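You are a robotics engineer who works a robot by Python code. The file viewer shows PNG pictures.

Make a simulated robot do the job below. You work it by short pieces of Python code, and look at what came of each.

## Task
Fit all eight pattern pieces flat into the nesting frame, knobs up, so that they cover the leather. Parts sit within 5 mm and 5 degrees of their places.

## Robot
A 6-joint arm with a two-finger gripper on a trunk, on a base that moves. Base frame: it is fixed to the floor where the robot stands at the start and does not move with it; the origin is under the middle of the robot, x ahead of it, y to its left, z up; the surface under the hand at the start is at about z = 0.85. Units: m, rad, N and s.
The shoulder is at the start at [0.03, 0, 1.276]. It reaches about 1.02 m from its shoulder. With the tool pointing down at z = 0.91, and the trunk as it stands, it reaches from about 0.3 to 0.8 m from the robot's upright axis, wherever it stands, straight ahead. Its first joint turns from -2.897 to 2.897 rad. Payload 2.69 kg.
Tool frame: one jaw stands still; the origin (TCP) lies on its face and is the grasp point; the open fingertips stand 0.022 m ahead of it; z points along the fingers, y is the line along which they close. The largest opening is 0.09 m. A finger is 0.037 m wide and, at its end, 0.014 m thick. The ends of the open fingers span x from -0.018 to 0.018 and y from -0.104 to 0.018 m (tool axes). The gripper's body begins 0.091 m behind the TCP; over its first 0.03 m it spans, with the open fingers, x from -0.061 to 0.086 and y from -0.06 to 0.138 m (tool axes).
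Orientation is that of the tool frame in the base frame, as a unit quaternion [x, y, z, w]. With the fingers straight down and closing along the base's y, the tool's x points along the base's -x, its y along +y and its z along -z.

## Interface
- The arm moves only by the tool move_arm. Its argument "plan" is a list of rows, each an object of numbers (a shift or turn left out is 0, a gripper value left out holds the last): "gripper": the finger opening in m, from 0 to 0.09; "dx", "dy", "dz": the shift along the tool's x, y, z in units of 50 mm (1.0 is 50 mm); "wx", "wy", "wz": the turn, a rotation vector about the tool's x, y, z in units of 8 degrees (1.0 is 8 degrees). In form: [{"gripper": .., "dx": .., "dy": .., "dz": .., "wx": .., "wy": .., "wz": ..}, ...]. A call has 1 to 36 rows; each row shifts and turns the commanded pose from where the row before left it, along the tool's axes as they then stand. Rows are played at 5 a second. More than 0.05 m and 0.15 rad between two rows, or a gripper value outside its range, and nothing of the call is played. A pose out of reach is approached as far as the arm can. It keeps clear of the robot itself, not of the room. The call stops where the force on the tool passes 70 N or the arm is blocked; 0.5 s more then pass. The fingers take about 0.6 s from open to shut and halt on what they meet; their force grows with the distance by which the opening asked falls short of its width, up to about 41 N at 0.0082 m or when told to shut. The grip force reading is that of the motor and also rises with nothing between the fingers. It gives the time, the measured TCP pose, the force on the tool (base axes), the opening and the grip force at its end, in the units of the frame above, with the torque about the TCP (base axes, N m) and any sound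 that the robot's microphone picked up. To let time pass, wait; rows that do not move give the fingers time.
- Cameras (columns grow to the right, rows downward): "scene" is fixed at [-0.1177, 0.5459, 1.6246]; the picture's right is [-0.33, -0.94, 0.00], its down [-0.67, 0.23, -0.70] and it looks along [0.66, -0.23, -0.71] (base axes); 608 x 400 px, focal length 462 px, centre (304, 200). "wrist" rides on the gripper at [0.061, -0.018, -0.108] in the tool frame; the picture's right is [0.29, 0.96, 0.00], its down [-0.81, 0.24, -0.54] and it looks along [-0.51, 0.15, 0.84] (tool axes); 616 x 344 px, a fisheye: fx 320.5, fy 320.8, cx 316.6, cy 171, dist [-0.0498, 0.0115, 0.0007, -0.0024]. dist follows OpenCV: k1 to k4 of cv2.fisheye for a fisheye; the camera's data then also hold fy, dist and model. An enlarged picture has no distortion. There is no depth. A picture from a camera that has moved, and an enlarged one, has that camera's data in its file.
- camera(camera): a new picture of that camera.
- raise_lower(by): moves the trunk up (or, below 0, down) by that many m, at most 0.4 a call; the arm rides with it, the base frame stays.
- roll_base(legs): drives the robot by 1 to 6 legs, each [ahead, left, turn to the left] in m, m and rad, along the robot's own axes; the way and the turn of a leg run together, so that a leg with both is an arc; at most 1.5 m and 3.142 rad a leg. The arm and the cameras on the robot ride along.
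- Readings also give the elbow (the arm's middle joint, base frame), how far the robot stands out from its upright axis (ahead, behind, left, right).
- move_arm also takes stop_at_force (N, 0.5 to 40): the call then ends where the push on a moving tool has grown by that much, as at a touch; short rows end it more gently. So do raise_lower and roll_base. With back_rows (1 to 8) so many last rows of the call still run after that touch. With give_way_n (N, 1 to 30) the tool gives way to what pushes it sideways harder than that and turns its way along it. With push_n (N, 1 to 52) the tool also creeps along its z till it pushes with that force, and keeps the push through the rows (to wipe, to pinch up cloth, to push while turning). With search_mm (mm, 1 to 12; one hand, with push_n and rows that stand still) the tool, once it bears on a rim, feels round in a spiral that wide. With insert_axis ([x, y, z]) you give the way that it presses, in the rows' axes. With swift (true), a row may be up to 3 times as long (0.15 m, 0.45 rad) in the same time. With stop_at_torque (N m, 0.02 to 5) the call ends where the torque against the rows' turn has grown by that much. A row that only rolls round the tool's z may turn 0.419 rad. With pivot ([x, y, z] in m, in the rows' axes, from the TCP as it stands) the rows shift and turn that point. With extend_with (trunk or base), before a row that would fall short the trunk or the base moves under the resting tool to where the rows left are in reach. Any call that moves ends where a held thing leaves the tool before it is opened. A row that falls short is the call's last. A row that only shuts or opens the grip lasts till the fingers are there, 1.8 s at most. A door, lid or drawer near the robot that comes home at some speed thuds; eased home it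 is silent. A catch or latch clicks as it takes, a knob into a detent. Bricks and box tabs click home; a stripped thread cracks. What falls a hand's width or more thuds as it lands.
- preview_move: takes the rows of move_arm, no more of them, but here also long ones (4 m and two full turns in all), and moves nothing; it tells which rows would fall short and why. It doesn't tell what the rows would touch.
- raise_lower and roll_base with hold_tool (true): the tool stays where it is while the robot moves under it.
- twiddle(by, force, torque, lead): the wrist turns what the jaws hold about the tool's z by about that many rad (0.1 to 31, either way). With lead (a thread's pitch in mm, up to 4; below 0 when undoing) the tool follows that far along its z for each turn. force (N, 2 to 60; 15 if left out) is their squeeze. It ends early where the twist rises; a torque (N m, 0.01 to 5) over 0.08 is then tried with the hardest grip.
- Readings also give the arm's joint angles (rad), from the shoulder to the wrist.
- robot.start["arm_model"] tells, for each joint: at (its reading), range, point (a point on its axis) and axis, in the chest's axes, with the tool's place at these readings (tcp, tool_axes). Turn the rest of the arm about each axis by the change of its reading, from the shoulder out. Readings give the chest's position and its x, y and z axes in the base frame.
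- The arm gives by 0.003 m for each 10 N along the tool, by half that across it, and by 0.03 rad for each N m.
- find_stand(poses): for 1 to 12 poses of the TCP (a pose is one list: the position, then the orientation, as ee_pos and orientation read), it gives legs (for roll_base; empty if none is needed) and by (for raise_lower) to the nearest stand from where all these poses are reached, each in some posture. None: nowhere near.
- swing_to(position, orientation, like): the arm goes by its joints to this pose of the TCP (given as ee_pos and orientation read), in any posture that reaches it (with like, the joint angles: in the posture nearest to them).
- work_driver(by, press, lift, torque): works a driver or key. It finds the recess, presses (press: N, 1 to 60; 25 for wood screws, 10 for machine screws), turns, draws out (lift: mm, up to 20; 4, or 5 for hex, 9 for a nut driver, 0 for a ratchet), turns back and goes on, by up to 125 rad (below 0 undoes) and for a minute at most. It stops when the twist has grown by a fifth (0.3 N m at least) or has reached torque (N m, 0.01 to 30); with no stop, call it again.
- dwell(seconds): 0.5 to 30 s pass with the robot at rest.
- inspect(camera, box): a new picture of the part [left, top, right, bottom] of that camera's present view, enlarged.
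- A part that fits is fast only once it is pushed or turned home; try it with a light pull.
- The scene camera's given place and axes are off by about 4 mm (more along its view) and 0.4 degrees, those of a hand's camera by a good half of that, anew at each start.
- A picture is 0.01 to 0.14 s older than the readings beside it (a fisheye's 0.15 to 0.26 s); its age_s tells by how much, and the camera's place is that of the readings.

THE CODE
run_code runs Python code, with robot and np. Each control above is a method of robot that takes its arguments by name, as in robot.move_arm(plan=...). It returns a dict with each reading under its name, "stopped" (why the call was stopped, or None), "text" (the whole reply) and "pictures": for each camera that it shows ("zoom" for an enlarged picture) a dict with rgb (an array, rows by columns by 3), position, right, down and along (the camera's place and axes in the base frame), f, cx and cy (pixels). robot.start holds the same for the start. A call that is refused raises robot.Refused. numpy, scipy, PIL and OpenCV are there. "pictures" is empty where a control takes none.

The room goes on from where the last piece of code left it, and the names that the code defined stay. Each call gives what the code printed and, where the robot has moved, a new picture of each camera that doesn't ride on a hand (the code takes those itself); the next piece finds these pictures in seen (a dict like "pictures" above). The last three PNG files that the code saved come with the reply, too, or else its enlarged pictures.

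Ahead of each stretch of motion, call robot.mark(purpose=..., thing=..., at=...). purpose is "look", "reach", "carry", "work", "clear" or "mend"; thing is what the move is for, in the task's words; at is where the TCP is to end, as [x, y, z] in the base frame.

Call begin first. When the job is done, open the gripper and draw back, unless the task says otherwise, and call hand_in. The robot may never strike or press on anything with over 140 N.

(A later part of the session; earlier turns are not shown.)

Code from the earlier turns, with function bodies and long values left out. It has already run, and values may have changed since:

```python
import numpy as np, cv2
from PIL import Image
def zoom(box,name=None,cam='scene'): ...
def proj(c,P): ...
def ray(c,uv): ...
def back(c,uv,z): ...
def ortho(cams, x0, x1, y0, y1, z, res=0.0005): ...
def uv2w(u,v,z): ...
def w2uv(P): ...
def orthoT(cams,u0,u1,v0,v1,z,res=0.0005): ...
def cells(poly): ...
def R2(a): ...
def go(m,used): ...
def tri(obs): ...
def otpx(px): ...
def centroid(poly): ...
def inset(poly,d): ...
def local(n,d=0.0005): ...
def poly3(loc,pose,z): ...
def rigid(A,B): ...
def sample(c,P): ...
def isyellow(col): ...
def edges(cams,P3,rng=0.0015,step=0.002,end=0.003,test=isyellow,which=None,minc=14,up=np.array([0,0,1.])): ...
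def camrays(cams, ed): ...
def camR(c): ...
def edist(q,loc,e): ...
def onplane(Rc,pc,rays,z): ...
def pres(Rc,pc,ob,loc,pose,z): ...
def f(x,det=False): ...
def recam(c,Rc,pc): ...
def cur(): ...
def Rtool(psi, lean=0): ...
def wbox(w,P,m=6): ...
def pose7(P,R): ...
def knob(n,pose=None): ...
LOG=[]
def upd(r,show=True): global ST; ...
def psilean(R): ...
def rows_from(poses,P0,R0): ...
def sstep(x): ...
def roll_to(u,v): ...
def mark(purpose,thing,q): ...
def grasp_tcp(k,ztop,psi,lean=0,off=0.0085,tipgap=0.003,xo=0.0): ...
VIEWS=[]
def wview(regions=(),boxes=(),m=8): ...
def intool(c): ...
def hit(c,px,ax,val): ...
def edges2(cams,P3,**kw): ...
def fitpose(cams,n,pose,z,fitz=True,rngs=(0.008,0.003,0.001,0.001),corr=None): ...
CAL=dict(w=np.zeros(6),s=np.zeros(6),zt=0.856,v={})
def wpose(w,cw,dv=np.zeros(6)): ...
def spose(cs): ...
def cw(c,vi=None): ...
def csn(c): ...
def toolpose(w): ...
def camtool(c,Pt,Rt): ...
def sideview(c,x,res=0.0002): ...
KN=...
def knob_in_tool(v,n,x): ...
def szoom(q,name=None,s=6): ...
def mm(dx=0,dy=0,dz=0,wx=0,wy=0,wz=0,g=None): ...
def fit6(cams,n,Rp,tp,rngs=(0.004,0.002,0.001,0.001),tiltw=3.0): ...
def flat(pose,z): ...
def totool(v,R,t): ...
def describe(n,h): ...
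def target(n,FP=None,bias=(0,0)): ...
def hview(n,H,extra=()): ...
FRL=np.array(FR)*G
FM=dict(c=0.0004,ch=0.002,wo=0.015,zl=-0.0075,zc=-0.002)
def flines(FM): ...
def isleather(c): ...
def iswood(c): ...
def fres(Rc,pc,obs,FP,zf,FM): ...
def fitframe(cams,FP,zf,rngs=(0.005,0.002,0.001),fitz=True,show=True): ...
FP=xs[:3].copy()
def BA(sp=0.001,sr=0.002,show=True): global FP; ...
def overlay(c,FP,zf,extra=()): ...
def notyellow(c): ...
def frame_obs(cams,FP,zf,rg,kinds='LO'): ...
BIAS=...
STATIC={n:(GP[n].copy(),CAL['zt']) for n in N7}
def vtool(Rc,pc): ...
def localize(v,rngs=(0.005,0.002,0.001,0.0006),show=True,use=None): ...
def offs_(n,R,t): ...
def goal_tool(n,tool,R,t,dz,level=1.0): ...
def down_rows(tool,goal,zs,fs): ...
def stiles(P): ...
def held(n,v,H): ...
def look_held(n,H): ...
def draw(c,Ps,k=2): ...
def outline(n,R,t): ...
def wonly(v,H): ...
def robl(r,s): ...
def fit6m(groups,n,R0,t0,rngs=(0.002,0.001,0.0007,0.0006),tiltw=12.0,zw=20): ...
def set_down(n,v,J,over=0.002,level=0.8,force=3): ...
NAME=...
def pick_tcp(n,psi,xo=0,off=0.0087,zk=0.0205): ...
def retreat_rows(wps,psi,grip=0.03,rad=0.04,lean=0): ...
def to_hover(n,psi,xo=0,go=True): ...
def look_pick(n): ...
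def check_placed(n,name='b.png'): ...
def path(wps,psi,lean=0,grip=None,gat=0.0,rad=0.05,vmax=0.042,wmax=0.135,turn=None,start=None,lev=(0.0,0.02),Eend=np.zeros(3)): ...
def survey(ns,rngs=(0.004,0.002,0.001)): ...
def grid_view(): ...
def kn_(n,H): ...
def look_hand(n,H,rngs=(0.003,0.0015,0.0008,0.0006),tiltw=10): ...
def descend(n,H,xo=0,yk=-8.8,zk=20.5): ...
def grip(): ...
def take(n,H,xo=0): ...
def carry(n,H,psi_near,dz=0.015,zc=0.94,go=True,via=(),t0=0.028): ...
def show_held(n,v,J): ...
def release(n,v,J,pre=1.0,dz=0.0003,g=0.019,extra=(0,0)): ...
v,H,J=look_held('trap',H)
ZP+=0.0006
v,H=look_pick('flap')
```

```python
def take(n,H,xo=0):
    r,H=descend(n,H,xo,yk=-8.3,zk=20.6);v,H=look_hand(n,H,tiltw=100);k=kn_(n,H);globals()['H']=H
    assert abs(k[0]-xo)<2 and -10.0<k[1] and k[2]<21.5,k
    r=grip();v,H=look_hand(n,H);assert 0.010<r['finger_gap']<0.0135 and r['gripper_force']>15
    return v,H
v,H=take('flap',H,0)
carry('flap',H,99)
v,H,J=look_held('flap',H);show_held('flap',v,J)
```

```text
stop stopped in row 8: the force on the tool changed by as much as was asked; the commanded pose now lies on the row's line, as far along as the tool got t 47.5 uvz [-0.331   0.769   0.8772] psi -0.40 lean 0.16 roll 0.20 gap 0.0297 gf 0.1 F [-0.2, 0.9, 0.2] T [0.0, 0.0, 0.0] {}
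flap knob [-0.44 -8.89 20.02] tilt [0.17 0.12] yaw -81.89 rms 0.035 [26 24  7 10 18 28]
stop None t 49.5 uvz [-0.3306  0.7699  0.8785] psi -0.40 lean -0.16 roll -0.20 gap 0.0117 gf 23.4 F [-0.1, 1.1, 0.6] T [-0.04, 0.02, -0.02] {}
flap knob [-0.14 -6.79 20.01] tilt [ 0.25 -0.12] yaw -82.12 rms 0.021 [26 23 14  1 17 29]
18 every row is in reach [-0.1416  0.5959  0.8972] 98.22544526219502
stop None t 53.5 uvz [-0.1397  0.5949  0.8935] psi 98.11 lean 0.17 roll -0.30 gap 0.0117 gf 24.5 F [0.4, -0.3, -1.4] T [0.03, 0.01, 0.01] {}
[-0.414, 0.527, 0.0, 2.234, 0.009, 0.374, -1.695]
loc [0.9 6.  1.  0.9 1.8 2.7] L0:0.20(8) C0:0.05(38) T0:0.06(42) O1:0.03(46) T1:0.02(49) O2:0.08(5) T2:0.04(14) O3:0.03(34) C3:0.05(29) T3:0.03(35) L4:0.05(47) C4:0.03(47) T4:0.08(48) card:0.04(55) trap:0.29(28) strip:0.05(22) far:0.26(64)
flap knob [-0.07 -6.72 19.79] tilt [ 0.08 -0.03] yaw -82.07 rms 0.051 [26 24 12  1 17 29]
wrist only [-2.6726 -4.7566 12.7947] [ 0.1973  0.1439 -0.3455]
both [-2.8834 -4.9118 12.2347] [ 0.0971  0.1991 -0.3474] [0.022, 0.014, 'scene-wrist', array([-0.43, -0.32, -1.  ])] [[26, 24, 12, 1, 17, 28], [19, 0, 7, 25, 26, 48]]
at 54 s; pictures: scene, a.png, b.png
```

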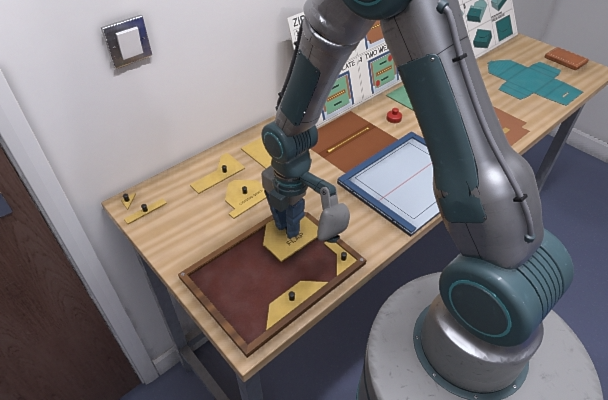

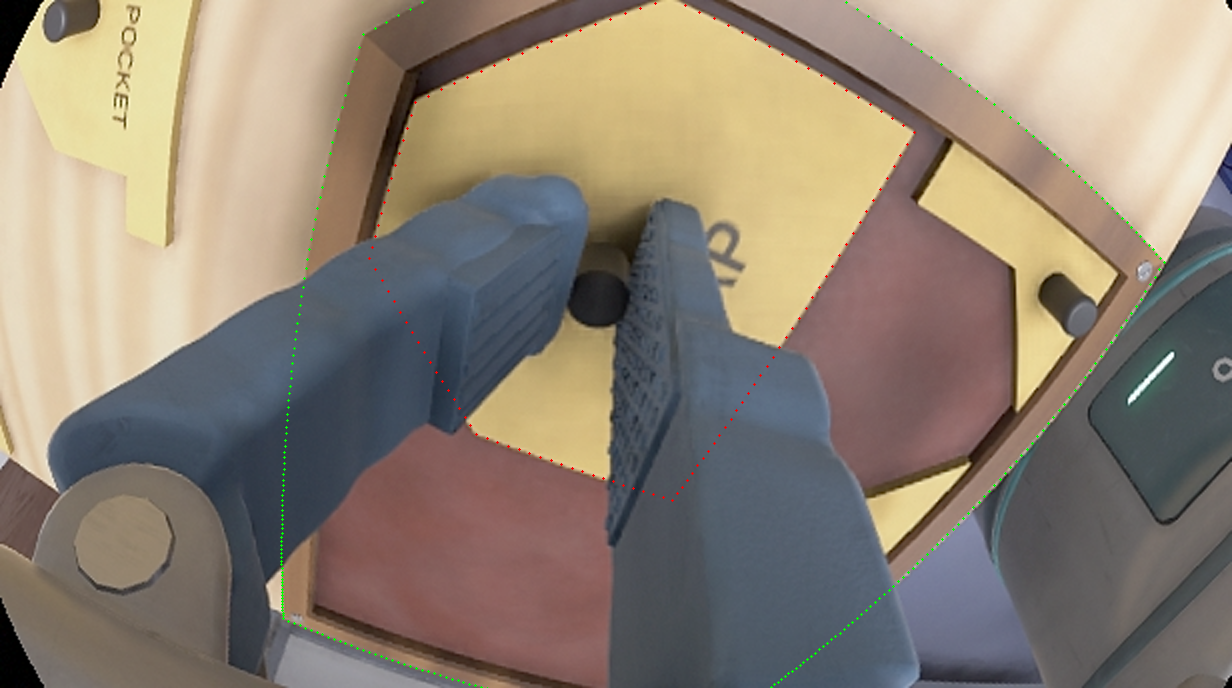

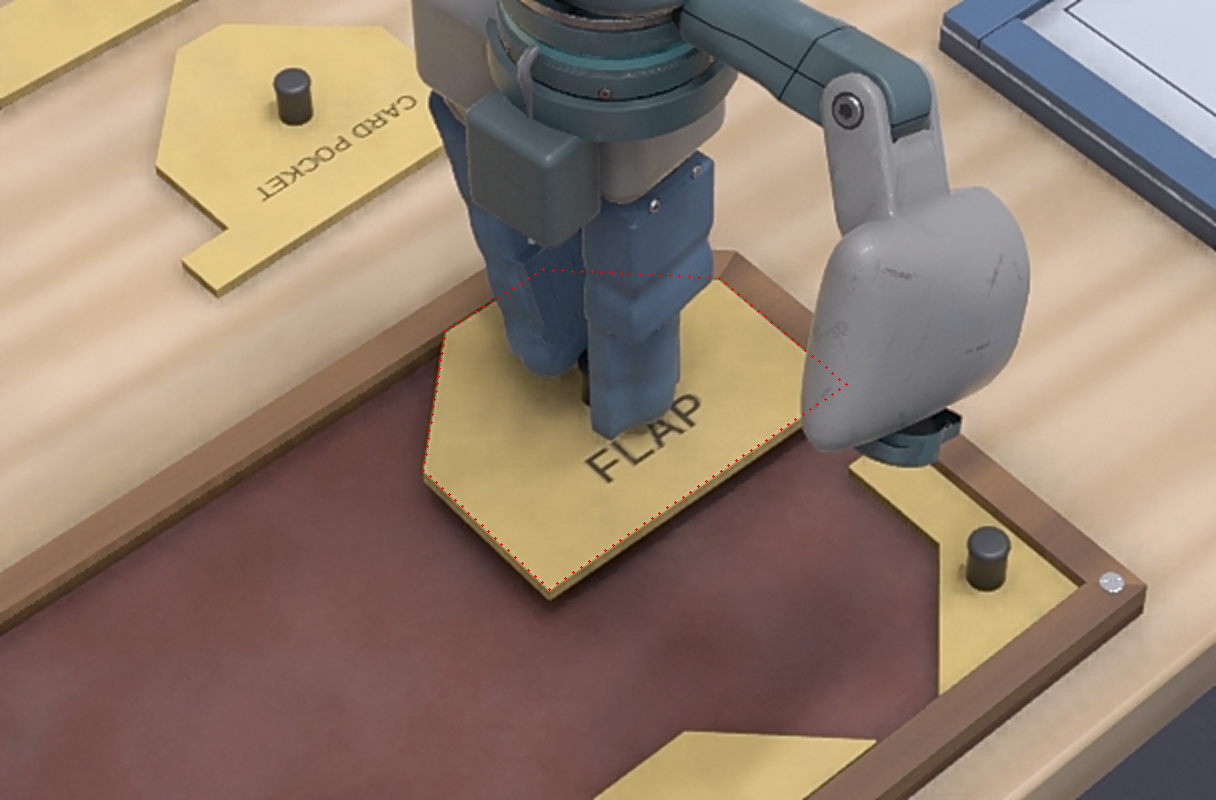

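```python
def set_down(n,v,J,over=0.0015,level=0.8,force=3,pre=0.0,to=None):
    goal=goal_tool(n,v['tool'],*J[:2],-over if to is None else to,level=level);goal=(goal[0]+goal[1].apply([0,pre/1000,0]),goal[1]);D=(v['tool'][0]-goal[0])[2]
    zs=[];z=0
    while z<D-1e-6:
        z=min(D,z+([0.0005,0.001,0.001][len(zs)] if len(zs)<3 else 0.002 if D-z>0.0055 else 0.001));zs.append(z/D)
    fs=[min(1,0.6+0.4*i) for i in range(len(zs))]
    return upd(robot.move_arm(plan=down_rows(v['tool'],goal,zs,fs),stop_at_force=force))
r=set_down('flap',v,J,pre=0.6)
v,H,J=look_held('flap',H);show_held('flap',v,J)
```

```text
stop stopped in row 11: the force on the tool changed by as much as was asked; the commanded pose now lies on the row's line, as far along as the tool got t 56.2 uvz [-0.1397  0.6005  0.8842] psi 98.62 lean 0.11 roll -0.20 gap 0.0117 gf 24.0 F [0.1, -0.9, 0.1] T [0.03, 0.0, 0.01] {}
loc [1.1 4.3 3.2 0.5 1.9 1.8] L0:0.22(7) C0:0.03(38) T0:0.06(40) O1:0.02(49) T1:0.01(51) C2:0.06(13) O2:0.09(7) T2:0.06(16) O3:0.04(36) C3:0.07(38) T3:0.02(38) L4:0.04(40) C4:0.02(30) T4:0.12(26) card:0.04(53) trap:0.38(28) far:0.25(55)
flap knob [-0.15 -6.62 20.08] tilt [ 0.12 -0.14] yaw -82.07 rms 0.041 [26 24 13  1 17 29]
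wrist only [-1.8529 -0.3964 -0.0321] [0.063  0.1345 0.1651]
both [-1.9896 -0.5637  0.4329] [0.0822 0.0718 0.1727] [0.02, 0.018, 'scene-wrist', array([-0.25, -0.37,  0.85])] [[26, 24, 13, 1, 17, 29], [19, 0, 7, 25, 26, 49]]
at 56 s; pictures: scene, a.png, b.png
```

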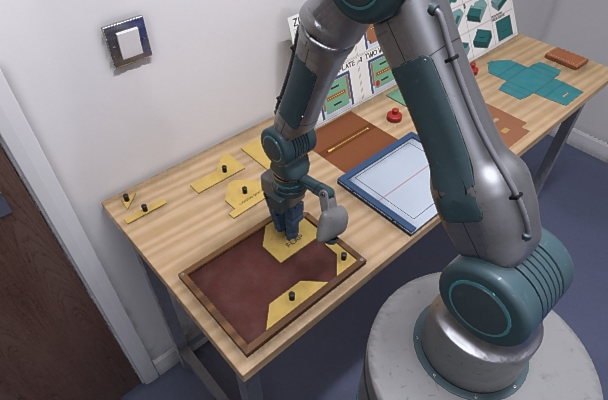

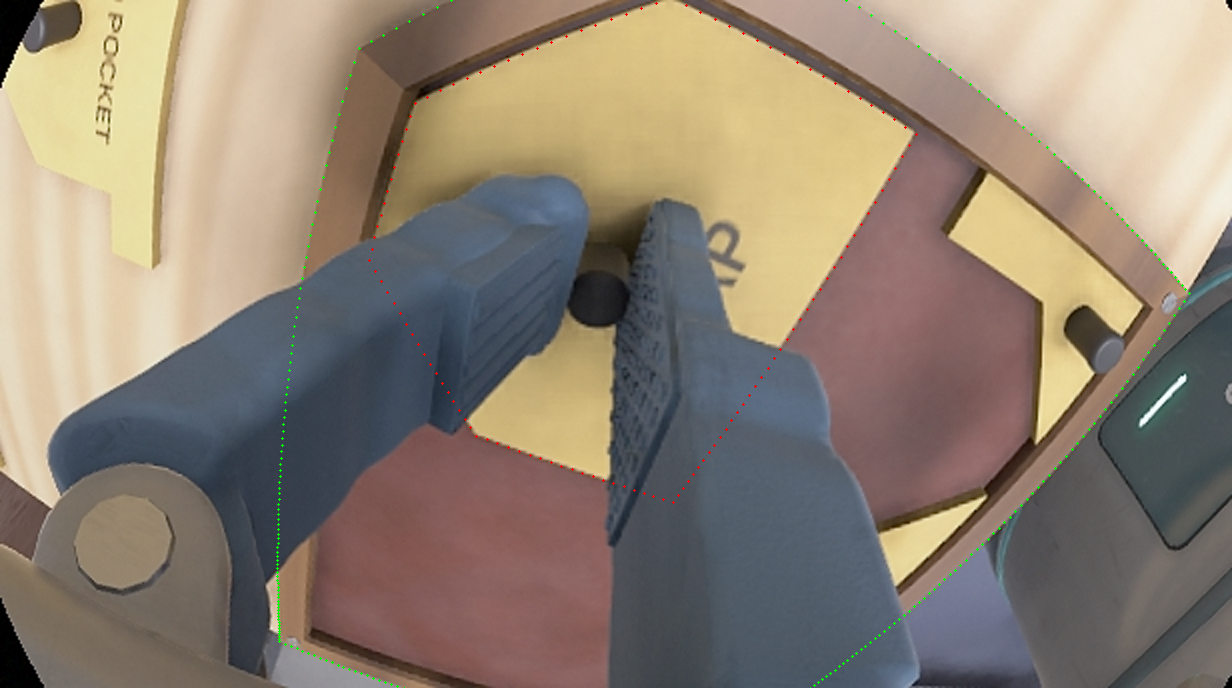

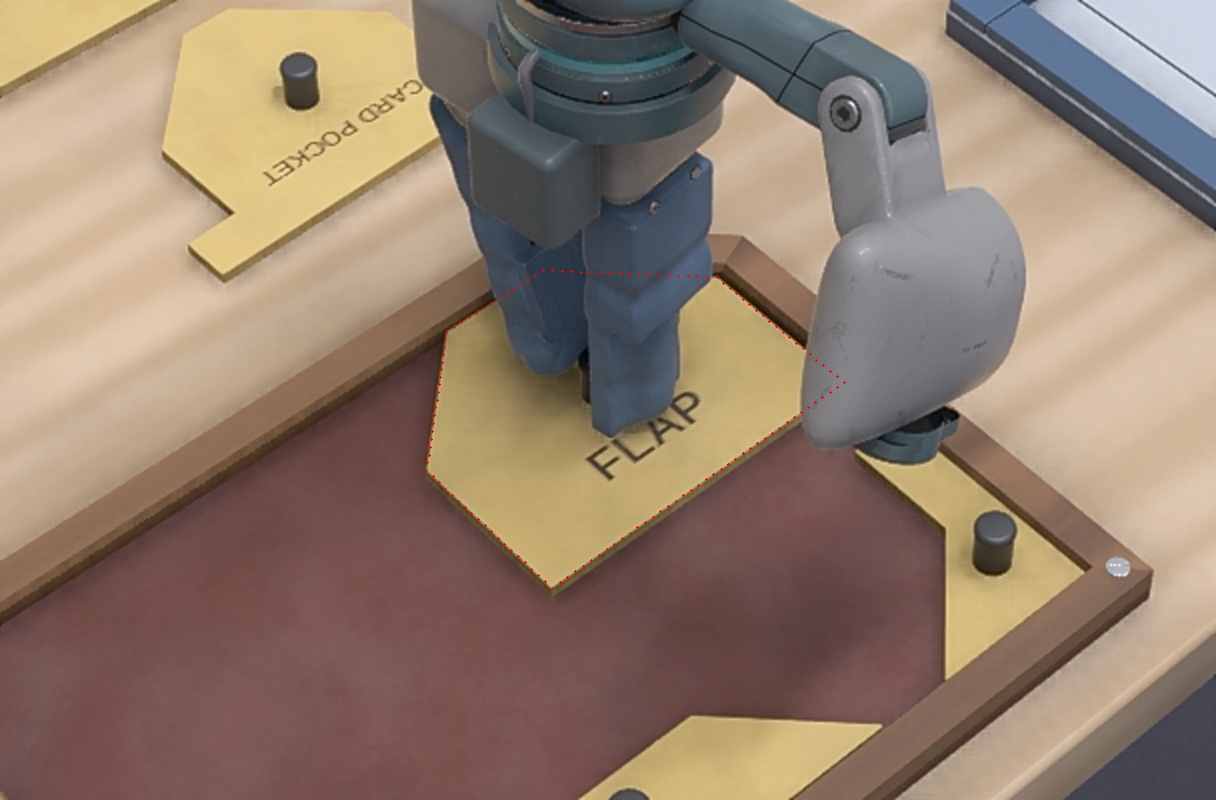

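```python
print(LOG[-2]['joint angles'],LOG[-1]['joint angles'])
def nudge(n,v,J,pre=0.6,dz=0.0003,extra=(0,0),yaw=True,force=5):
    goal=goal_tool(n,v['tool'],*J[:2],dz,level=0);goal=(goal[0]+goal[1].apply([0,pre/1000,0])+uv2w(extra[0]/1000,extra[1]/1000,0),goal[1] if yaw else v['tool'][1])
    rows=down_rows(v['tool'],goal,[0.5,1],[0.5,1]);print(np.array([list(r.values()) for r in rows]).sum(0)*[50,50,50,8,8,8])
    r=upd(robot.move_arm(plan=rows+[mm()],stop_at_force=force));print(r['joint angles']);return r
nudge('flap',v,J,extra=(0.2,0))
v,H,J=look_held('flap',H)
Image.fromarray(draw(recam(v['w'],*v['pose']),[outline('flap',*J[:2])])).save('a.png')
```

```text
[-0.414, 0.527, 0.0, 2.234, 0.009, 0.374, -1.695] [-0.412, 0.559, 0.0, 2.218, 0.007, 0.358, -1.705]
[2.2274 0.3637 0.1338 0.     0.0007 0.1727]
stop None t 57.0 uvz [-0.1362  0.6     0.8832] psi 98.47 lean 0.21 roll -0.14 gap 0.0117 gf 24.1 F [-0.2, 1.7, 0.9] T [0.02, 0.0, -0.01] {}
[-0.405, 0.559, 0.0, 2.22, 0.01, 0.358, -1.712]
loc [ 1.1  5.9  3.2  0.8  2.5 -0.3] L0:0.76(8) C0:0.05(25) T0:0.05(39) O1:0.02(48) T1:0.01(51) O2:0.08(9) T2:0.04(16) O3:0.02(36) C3:0.08(37) T3:0.02(38) L4:0.04(38) C4:0.03(29) T4:0.11(24) card:0.04(55) trap:0.29(18) far:0.26(54)
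flap knob [-0.24 -6.62 20.11] tilt [ 0.01 -0.15] yaw -82.09 rms 0.031 [26 24 14  1 17 29]
wrist only [ 0.403  -0.4159 -0.0417] [0.1088 0.0456 0.1812]
both [ 0.4544 -0.4229  0.2082] [0.1353 0.1002 0.0913] [0.02, 0.028, 'scene-wrist', array([ 0.05, -0.01,  0.57])] [[26, 24, 13, 1, 17, 29], [19, 0, 7, 25, 26, 49]]
at 57 s; pictures: scene, a.png
```

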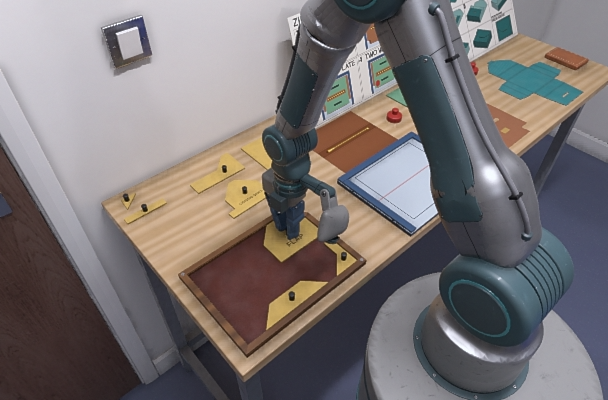

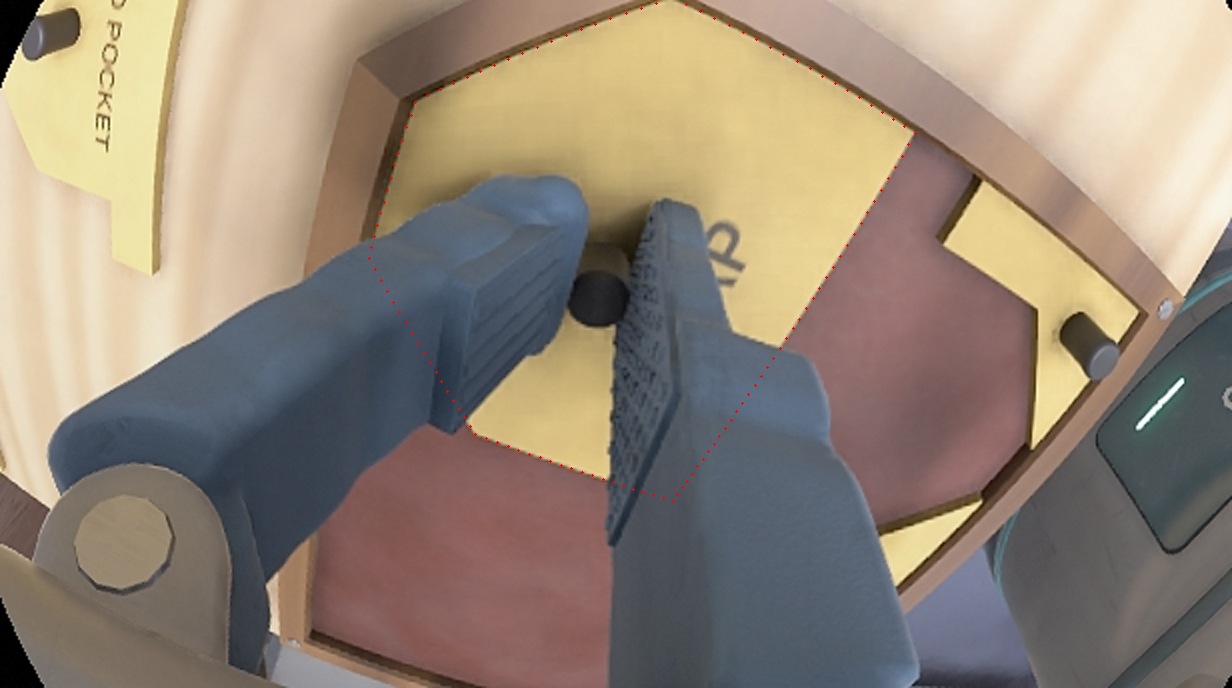

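```python
def let_go(n):
    mark('clear',NAME[n],w2uv(cur()[0]));return upd(robot.move_arm(plan=[mm(g=0.019)]))
def to_hover(n,psi,xo=0,go=True):
    g=pick_tcp(n,psi,xo,0.0115,0.051);mark('reach',NAME[n],pick_tcp(n,psi,xo))
    rows=retreat_rows([[g[0],g[1],0.942],g+[0,0,0.001]],psi)+[mm(dz=1)];t=robot.preview_move(plan=rows)['text'];print(len(rows),t,g)
    assert t=='every row is in reach'
    if go: return upd(robot.move_arm(plan=rows))
survey(['card'])
let_go('flap')
to_hover('card',105)
check_placed('flap')
v,H=look_pick('card')
```

```text
card moved [ 0.1 -0. ] 0.02 0.091 [45  0  0  7 25  4 25 17  7  6]
stop None t 57.7 uvz [-0.136   0.5997  0.8832] psi 98.47 lean 0.06 roll -0.10 gap 0.0182 gf 0.0 F [-1.4, -0.1, 0.5] T [-0.03, -0.01, -0.03] {}
12 every row is in reach [-0.1304  0.7628  0.9072]
stop None t 60.5 uvz [-0.1294  0.7621  0.9067] psi 105.24 lean 0.20 roll -0.15 gap 0.0293 gf 0.2 F [-0.3, 0.2, 0.5] T [-0.04, 0.02, 0.01] {}
flap placed: off [0.77 0.1 ] -0.02 0.034 [26 25 16 25 26 56]
card knob [  5.18 -14.75  50.82] tilt [-0.16 -0.16] yaw 12.64 rms 0.082 [35  6  7 17 24  6  2 17  7  6]
[-0.1292  0.7724  0.0447  0.8556] [-0.1331  0.768   0.0412]
at 60 s; pictures: scene, b.png, a.png
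```

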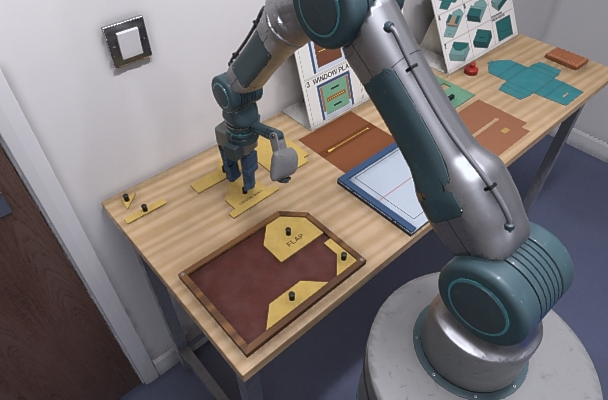

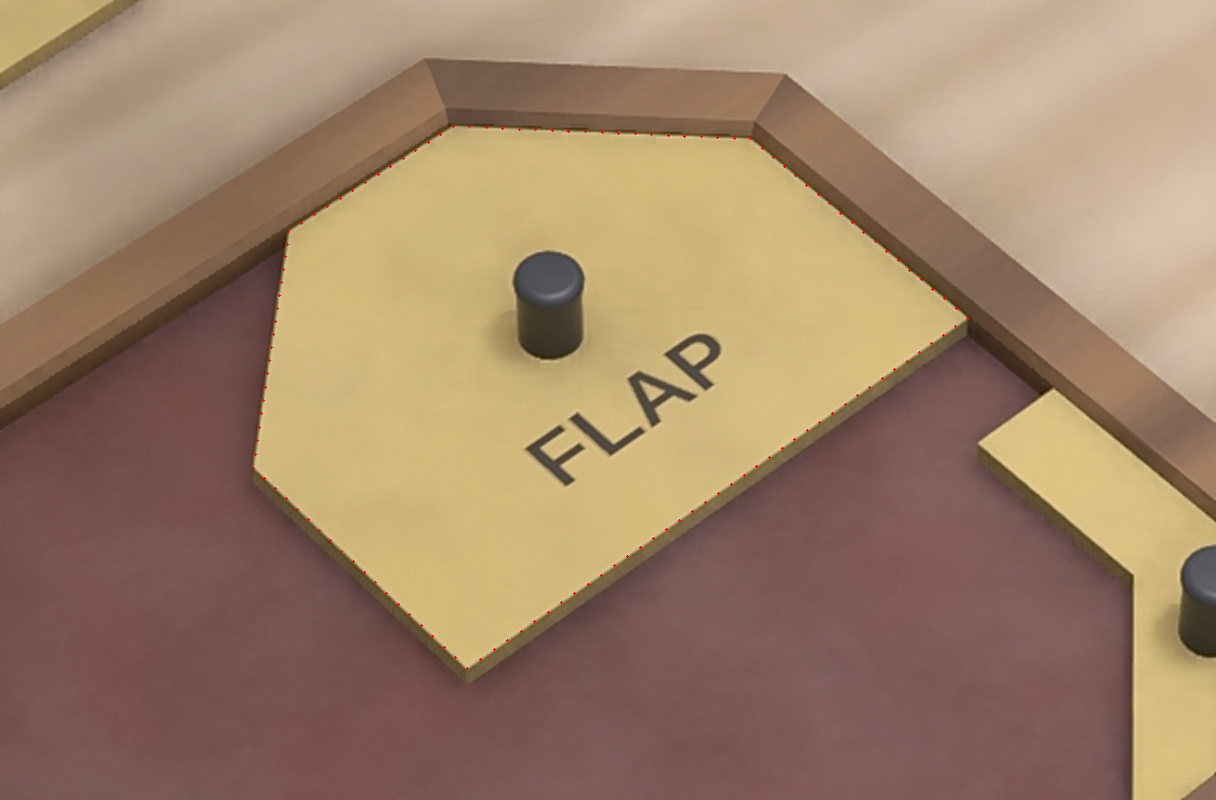

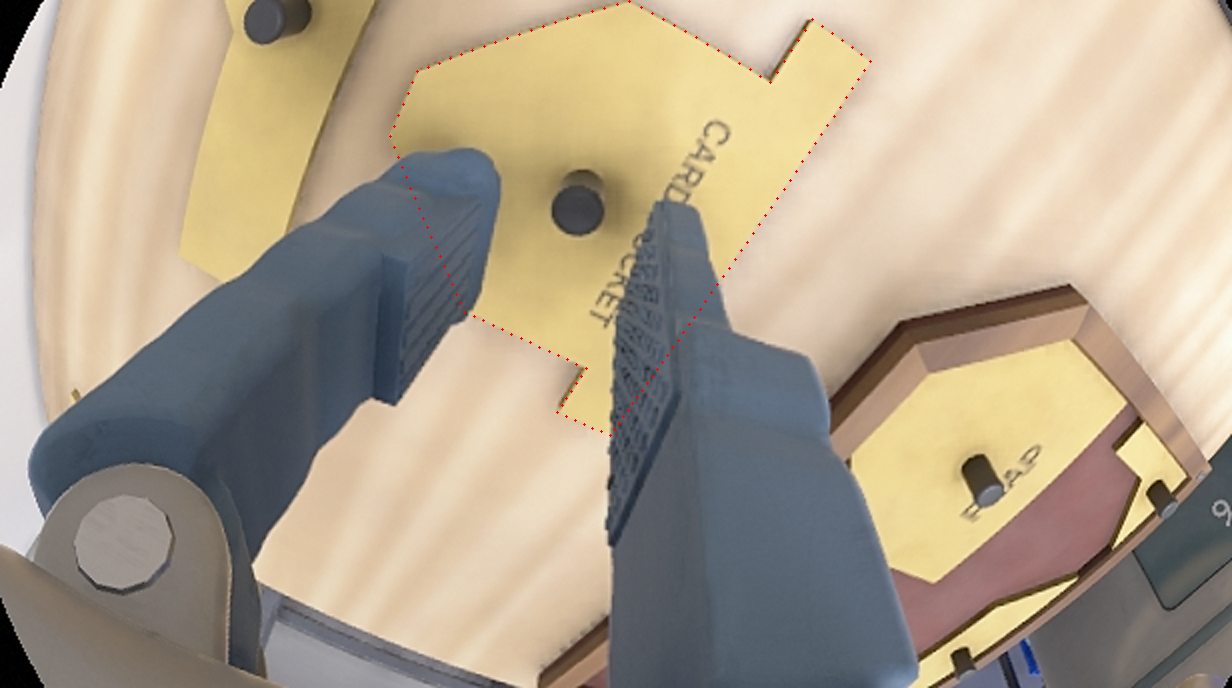

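```python
def errmodel():
    A=[];b=[]
    for vv in VIEWS:
        if 'tool' in vv:
            Pt,Rt=toolpose(vv['w']);M=Rt.as_matrix()[:2,:2];A.append(np.c_[np.eye(2),M]);b.append((Pt-vv['tool'][0])[:2])
    A=np.vstack(A+[np.eye(4)*0.2]);b=np.concatenate(b+[np.zeros(4)]);x=np.linalg.lstsq(A,b,rcond=None)[0];print('err model',x*1000,np.std(A@x-b)*1000);return x
EM=errmodel()
def err(psi): return w2uv(np.r_[EM[:2]+Rtool(psi).as_matrix()[:2,:2]@EM[2:],0])
def carry(n,H,psi_near,dz=0.014,zc=0.94,go=True,via=(),t0=0.028):
    Rg,tg=flat(target(n,bias=BIAS[n]),ZP+dz);psi=psilean(Rg*H[0].inv())[0];psi+=360*round((psi_near-psi)/360)
    g=w2uv(tg+Rg.apply(np.r_[KN[n],0])-Rtool(psi).apply(kn_(n,H)/1000))+err(psi);q=w2uv(cur()[0])
    mark('carry',NAME[n],g-[0,0,dz])
    rows=path([[q[0],q[1],zc]]+list(via)+[[g[0],g[1],zc],g+[0,0,0.001]],psi,rad=0.035,turn=(t0,0.022),lev=(0.008,0.03))+[mm(dz=0.8),mm(dz=0.2)]
    t=robot.preview_move(plan=rows[:36])['text'];print(len(rows),t,g,psi);assert t=='every row is in reach' and len(rows)<=36
    if go: r=upd(robot.move_arm(plan=rows));print(r['joint angles']);return r
def dense(loc,pose,step=0.002):
    q=loc@R2(pose[2]).T+pose[:2];return np.vstack([np.linspace(a,b,int(np.linalg.norm(a-b)/step)+2) for a,b in zip(q,np.roll(q,-1,0))])
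def sdist(pts,poly):
    c=(poly*1000).astype(np.float32);return np.array([-cv2.pointPolygonTest(c,(float(a*1000),float(b*1000)),True) for a,b in pts])
def gaps(n,pose,others=None):
    q=local(n)@R2(pose[2]).T+pose[:2];out={'frame':(-sdist(q,inset(FRL,-FM['c'])@R2(FP[2]).T+FP[:2])).min()}
    for m,ps in (others or {m:ps for m,(ps,z) in STATIC.items() if z>CAL['zt']+0.002}).items():
        if m!=n:
            w=local(m)@R2(ps[2]).T+ps[:2];d=min(sdist(q,w).min(),sdist(w,q).min())
            if d<6: out[m]=d
    return {k:round(float(a),2) for k,a in out.items()}
BIAS['card']=(0.65,-0.05);print(gaps('card',target('card',bias=BIAS['card'])))
v,H=take('card',H,0)
carry('card',H,-72)
v,H,J=look_held('card',H);show_held('card',v,J)
```

```text
err model [ 2.7365 -0.8291  2.3952 -1.8194] 0.5748998192242231
{'frame': 0.63, 'flap': 1.58, 'trap': 1.26, 'far': 1.66}
stop stopped in row 8: the force on the tool changed by as much as was asked; the commanded pose now lies on the row's line, as far along as the tool got t 62.9 uvz [-0.1268  0.7689  0.8774] psi 105.24 lean 0.10 roll -0.21 gap 0.0293 gf 0.1 F [0.7, 0.9, 3.3] T [-0.04, -0.04, 0.0] {}
card knob [ 0.18 -8.45 19.98] tilt [-0.07 -0.17] yaw 12.66 rms 0.072 [32  6  7 17 24  5  6 17  7  5]
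stop None t 65.1 uvz [-0.127   0.7691  0.8775] psi 105.24 lean -0.20 roll 0.15 gap 0.0115 gf 23.9 F [-0.8, -0.4, 3.0] T [-0.05, -0.01, -0.01] {}
card knob [-0.12 -6.82 19.89] tilt [0.26 0.03] yaw 11.91 rms 0.073 [32  6  7 17 25  6  3 16  7  3]
31 every row is in reach [-0.1536  0.5146  0.896 ] -77.74043749671519
stop None t 71.6 uvz [-0.1547  0.5154  0.8944] psi -77.99 lean -0.21 roll 0.41 gap 0.0115 gf 24.0 F [0.1, 0.0, -0.4] T [0.04, 0.0, -0.02] {}
[-0.463, 0.431, 0.0, 2.464, 0.021, 0.237, 1.415]
loc [-2.3  0.8  1.1  2.2  1.3  3.5] O0:0.05(31) T0:0.05(16) O1:0.02(22) C1:0.01(9) T1:0.02(13) O2:0.11(8) C2:0.02(6) T2:0.03(7) L3:0.02(43) O3:0.03(53) C3:0.02(54) T3:0.01(53) body:0.03(37) flap:0.02(50) ell:0.09(88) trap:0.13(28) far:0.02(16)
card knob [-0.04 -6.74 19.86] tilt [0.25 0.03] yaw 11.95 rms 0.074 [27  6  7 17 25  6  2 16  7  3]
wrist only [ 0.6741 -0.4743 11.7253] [ 0.2688  0.1415 -0.5435]
both [ 0.6656 -0.6323 11.8165] [ 0.5167  0.1823 -0.513 ] [0.033, 0.03, 'scene-wrist', array([-0.09, -0.23,  0.31])] [[27, 6, 7, 17, 25, 6, 3, 16, 7, 3], [29, 6, 7, 17, 25, 6, 25, 5, 0, 0]]
at 72 s; pictures: scene, a.png, b.png
```

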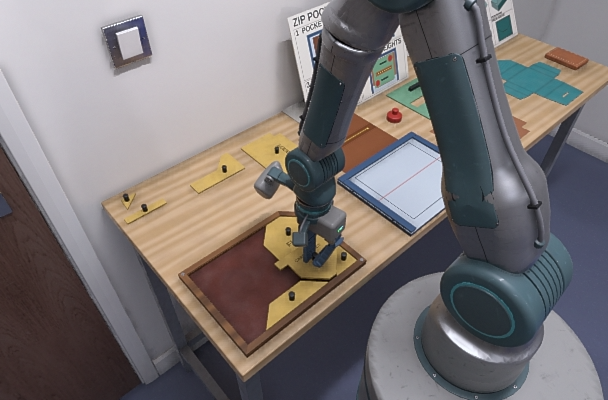

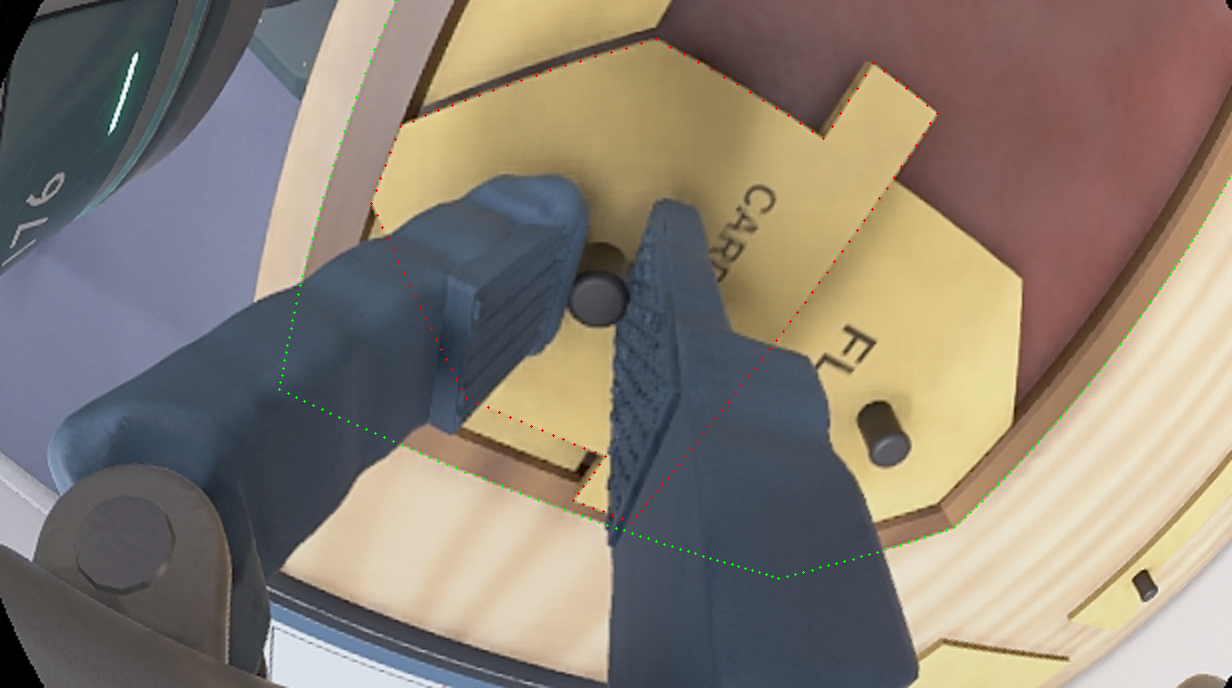

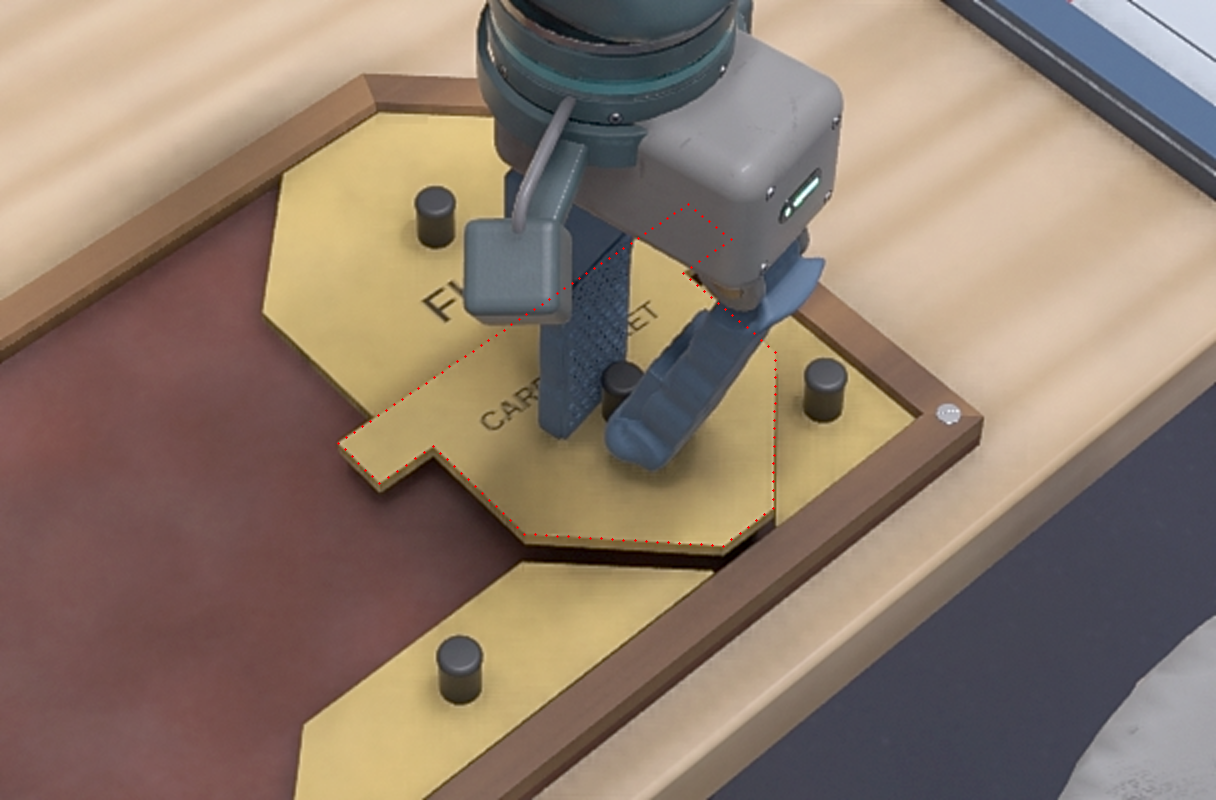

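```python
def pose_of(J):
    ex=w2uv(J[0].apply([1.,0,0]));return np.r_[w2uv(J[1])[:2],np.arctan2(ex[1],ex[0])]
BIAS['card']=(0.5,0.0)
r=set_down('card',v,J,pre=0.3,level=0.6)
v,H,J=look_held('card',H);show_held('card',v,J);print(gaps('card',pose_of(J)))
```

```text
stop stopped in row 7: the force on the tool changed by as much as was asked; the commanded pose now lies on the row's line, as far along as the tool got t 73.6 uvz [-0.1555  0.5156  0.8873] psi -77.33 lean 0.05 roll -0.10 gap 0.0115 gf 24.4 F [-0.2, 0.3, 0.4] T [0.04, -0.04, 0.0] {}
loc [-0.6  0.7  1.6  0.5  1.5  2. ] O0:0.04(30) C0:0.13(16) T0:0.02(21) O1:0.02(23) C1:0.01(16) T1:0.01(20) O2:0.10(7) C2:0.06(5) T2:0.11(6) L3:0.01(40) O3:0.02(51) C3:0.02(52) T3:0.01(50) body:0.01(36) flap:0.05(50) ell:0.05(68) trap:0.17(28) far:0.02(23)
card knob [-0.11 -6.62 20.01] tilt [ 0.32 -0.79] yaw 11.82 rms 0.061 [29  6  7 17 25  0  3 15  7  3]
wrist only [0.1217 1.2065 4.2982] [ 0.7246 -0.1825  0.3149]
both [-0.0967  0.9414  4.7017] [ 0.7478 -0.1877  0.3026] [0.033, 0.032, 'scene-wrist', array([-0.44, -0.52,  0.83])] [[28, 6, 7, 17, 25, 0, 3, 16, 7, 3], [28, 6, 7, 17, 25, 6, 25, 7, 0, 0]]
{'frame': 1.02, 'flap': 0.22, 'trap': 1.68, 'far': 1.84}
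at 74 s; pictures: scene, a.png, b.png
```

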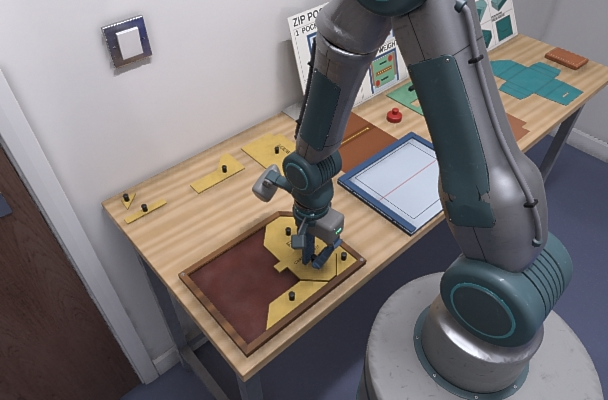

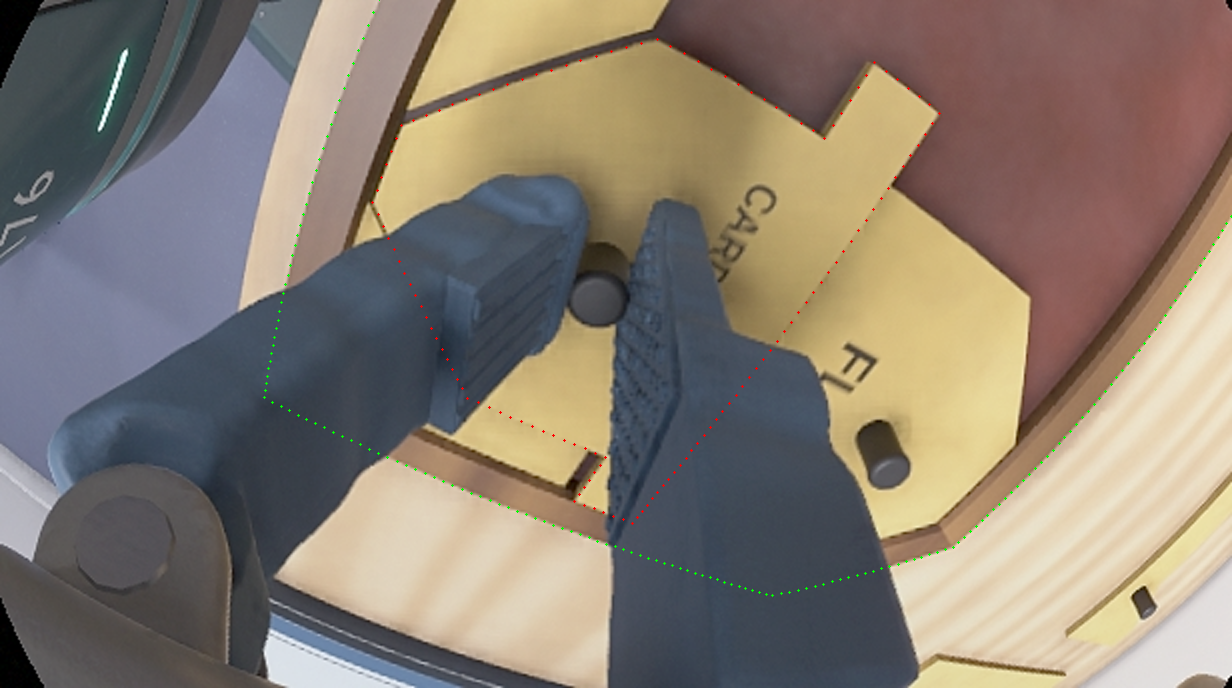

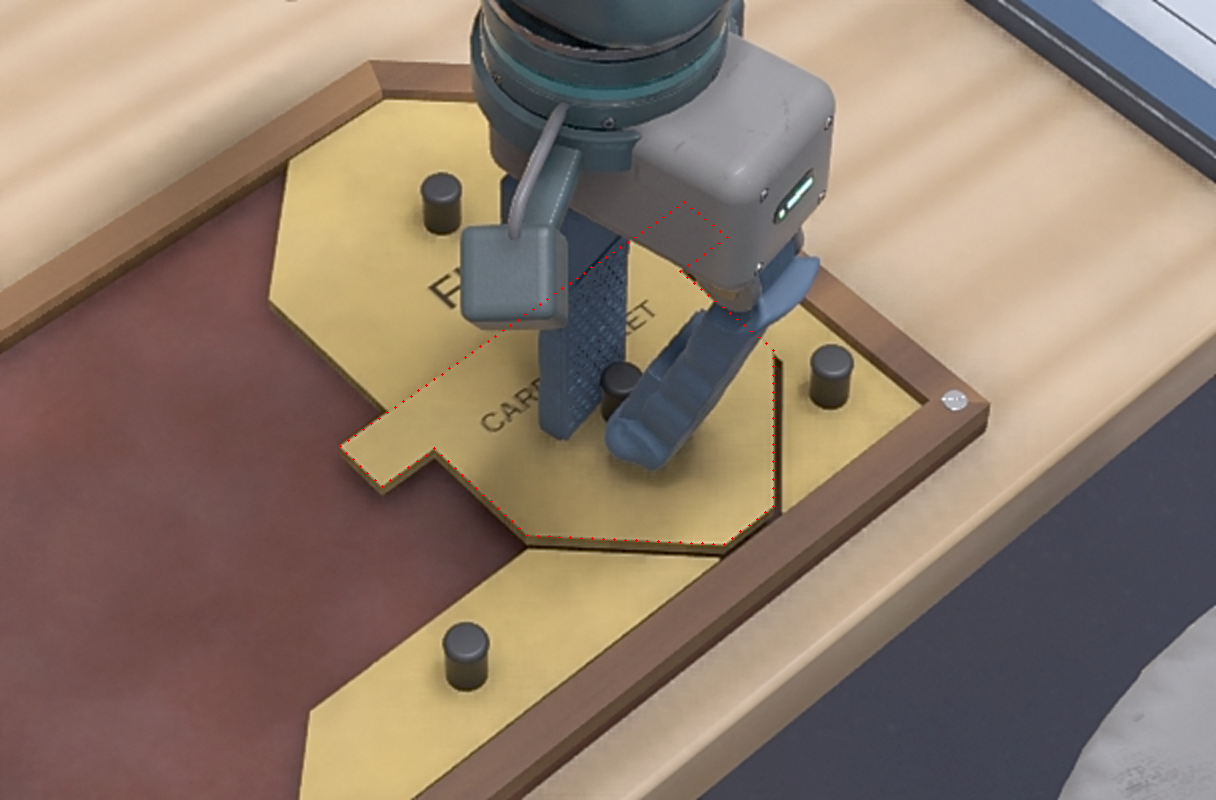

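```python
def finish_down(n,v,J,pre=0.0,force=3,over=0.0015):
    goal=goal_tool(n,v['tool'],*J[:2],-over,level=0);goal=(goal[0]+goal[1].apply([0,pre/1000,0]),goal[1]);D=(v['tool'][0]-goal[0])[2]
    k=int(np.ceil(D/0.0011));zs=[0,0]+list(np.arange(1,k+1)/k);fs=[0.7]+[1]*(k+1)
    return upd(robot.move_arm(plan=down_rows(v['tool'],goal,zs,fs),stop_at_force=force))
r=finish_down('card',v,J)
v,H,J=look_held('card',H);show_held('card',v,J);print(gaps('card',pose_of(J)))
```

```text
stop stopped in row 8: the force on the tool changed by as much as was asked; the commanded pose now lies on the row's line, as far along as the tool got t 75.8 uvz [-0.155   0.5152  0.8844] psi -77.74 lean 0.05 roll -0.10 gap 0.0115 gf 23.5 F [-0.7, 1.0, -0.6] T [0.01, -0.01, 0.0] {}
loc [-2.8  0.7  0.7  2.2  0.8  1.5] O0:0.03(29) C0:0.40(17) T0:0.01(20) O1:0.03(24) C1:0.02(16) T1:0.01(20) O2:0.08(7) C2:0.05(6) T2:0.10(6) L3:0.01(38) O3:0.02(49) C3:0.02(50) T3:0.02(49) body:0.01(38) flap:0.06(62) ell:0.05(59) trap:0.15(28) far:0.19(34)
card knob [-0.09 -6.65 19.91] tilt [ 0.24 -0.68] yaw 11.71 rms 0.047 [32  6  7 17 25  6  3 16  7  3]
wrist only [ 0.5445 -0.0488  1.3854] [ 0.4583 -0.0924  0.0222]
both [ 0.3466 -0.3059  1.6825] [ 0.4964 -0.0743  0.0199] [0.026, 0.026, 'scene-wrist', array([-0.41, -0.49,  0.6 ])] [[32, 6, 7, 17, 25, 6, 3, 16, 7, 3], [31, 6, 7, 17, 25, 6, 25, 4, 0, 0]]
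{'frame': 0.45, 'flap': 1.81, 'trap': 1.22, 'far': 1.47}
at 76 s; pictures: scene, a.png, b.png
```

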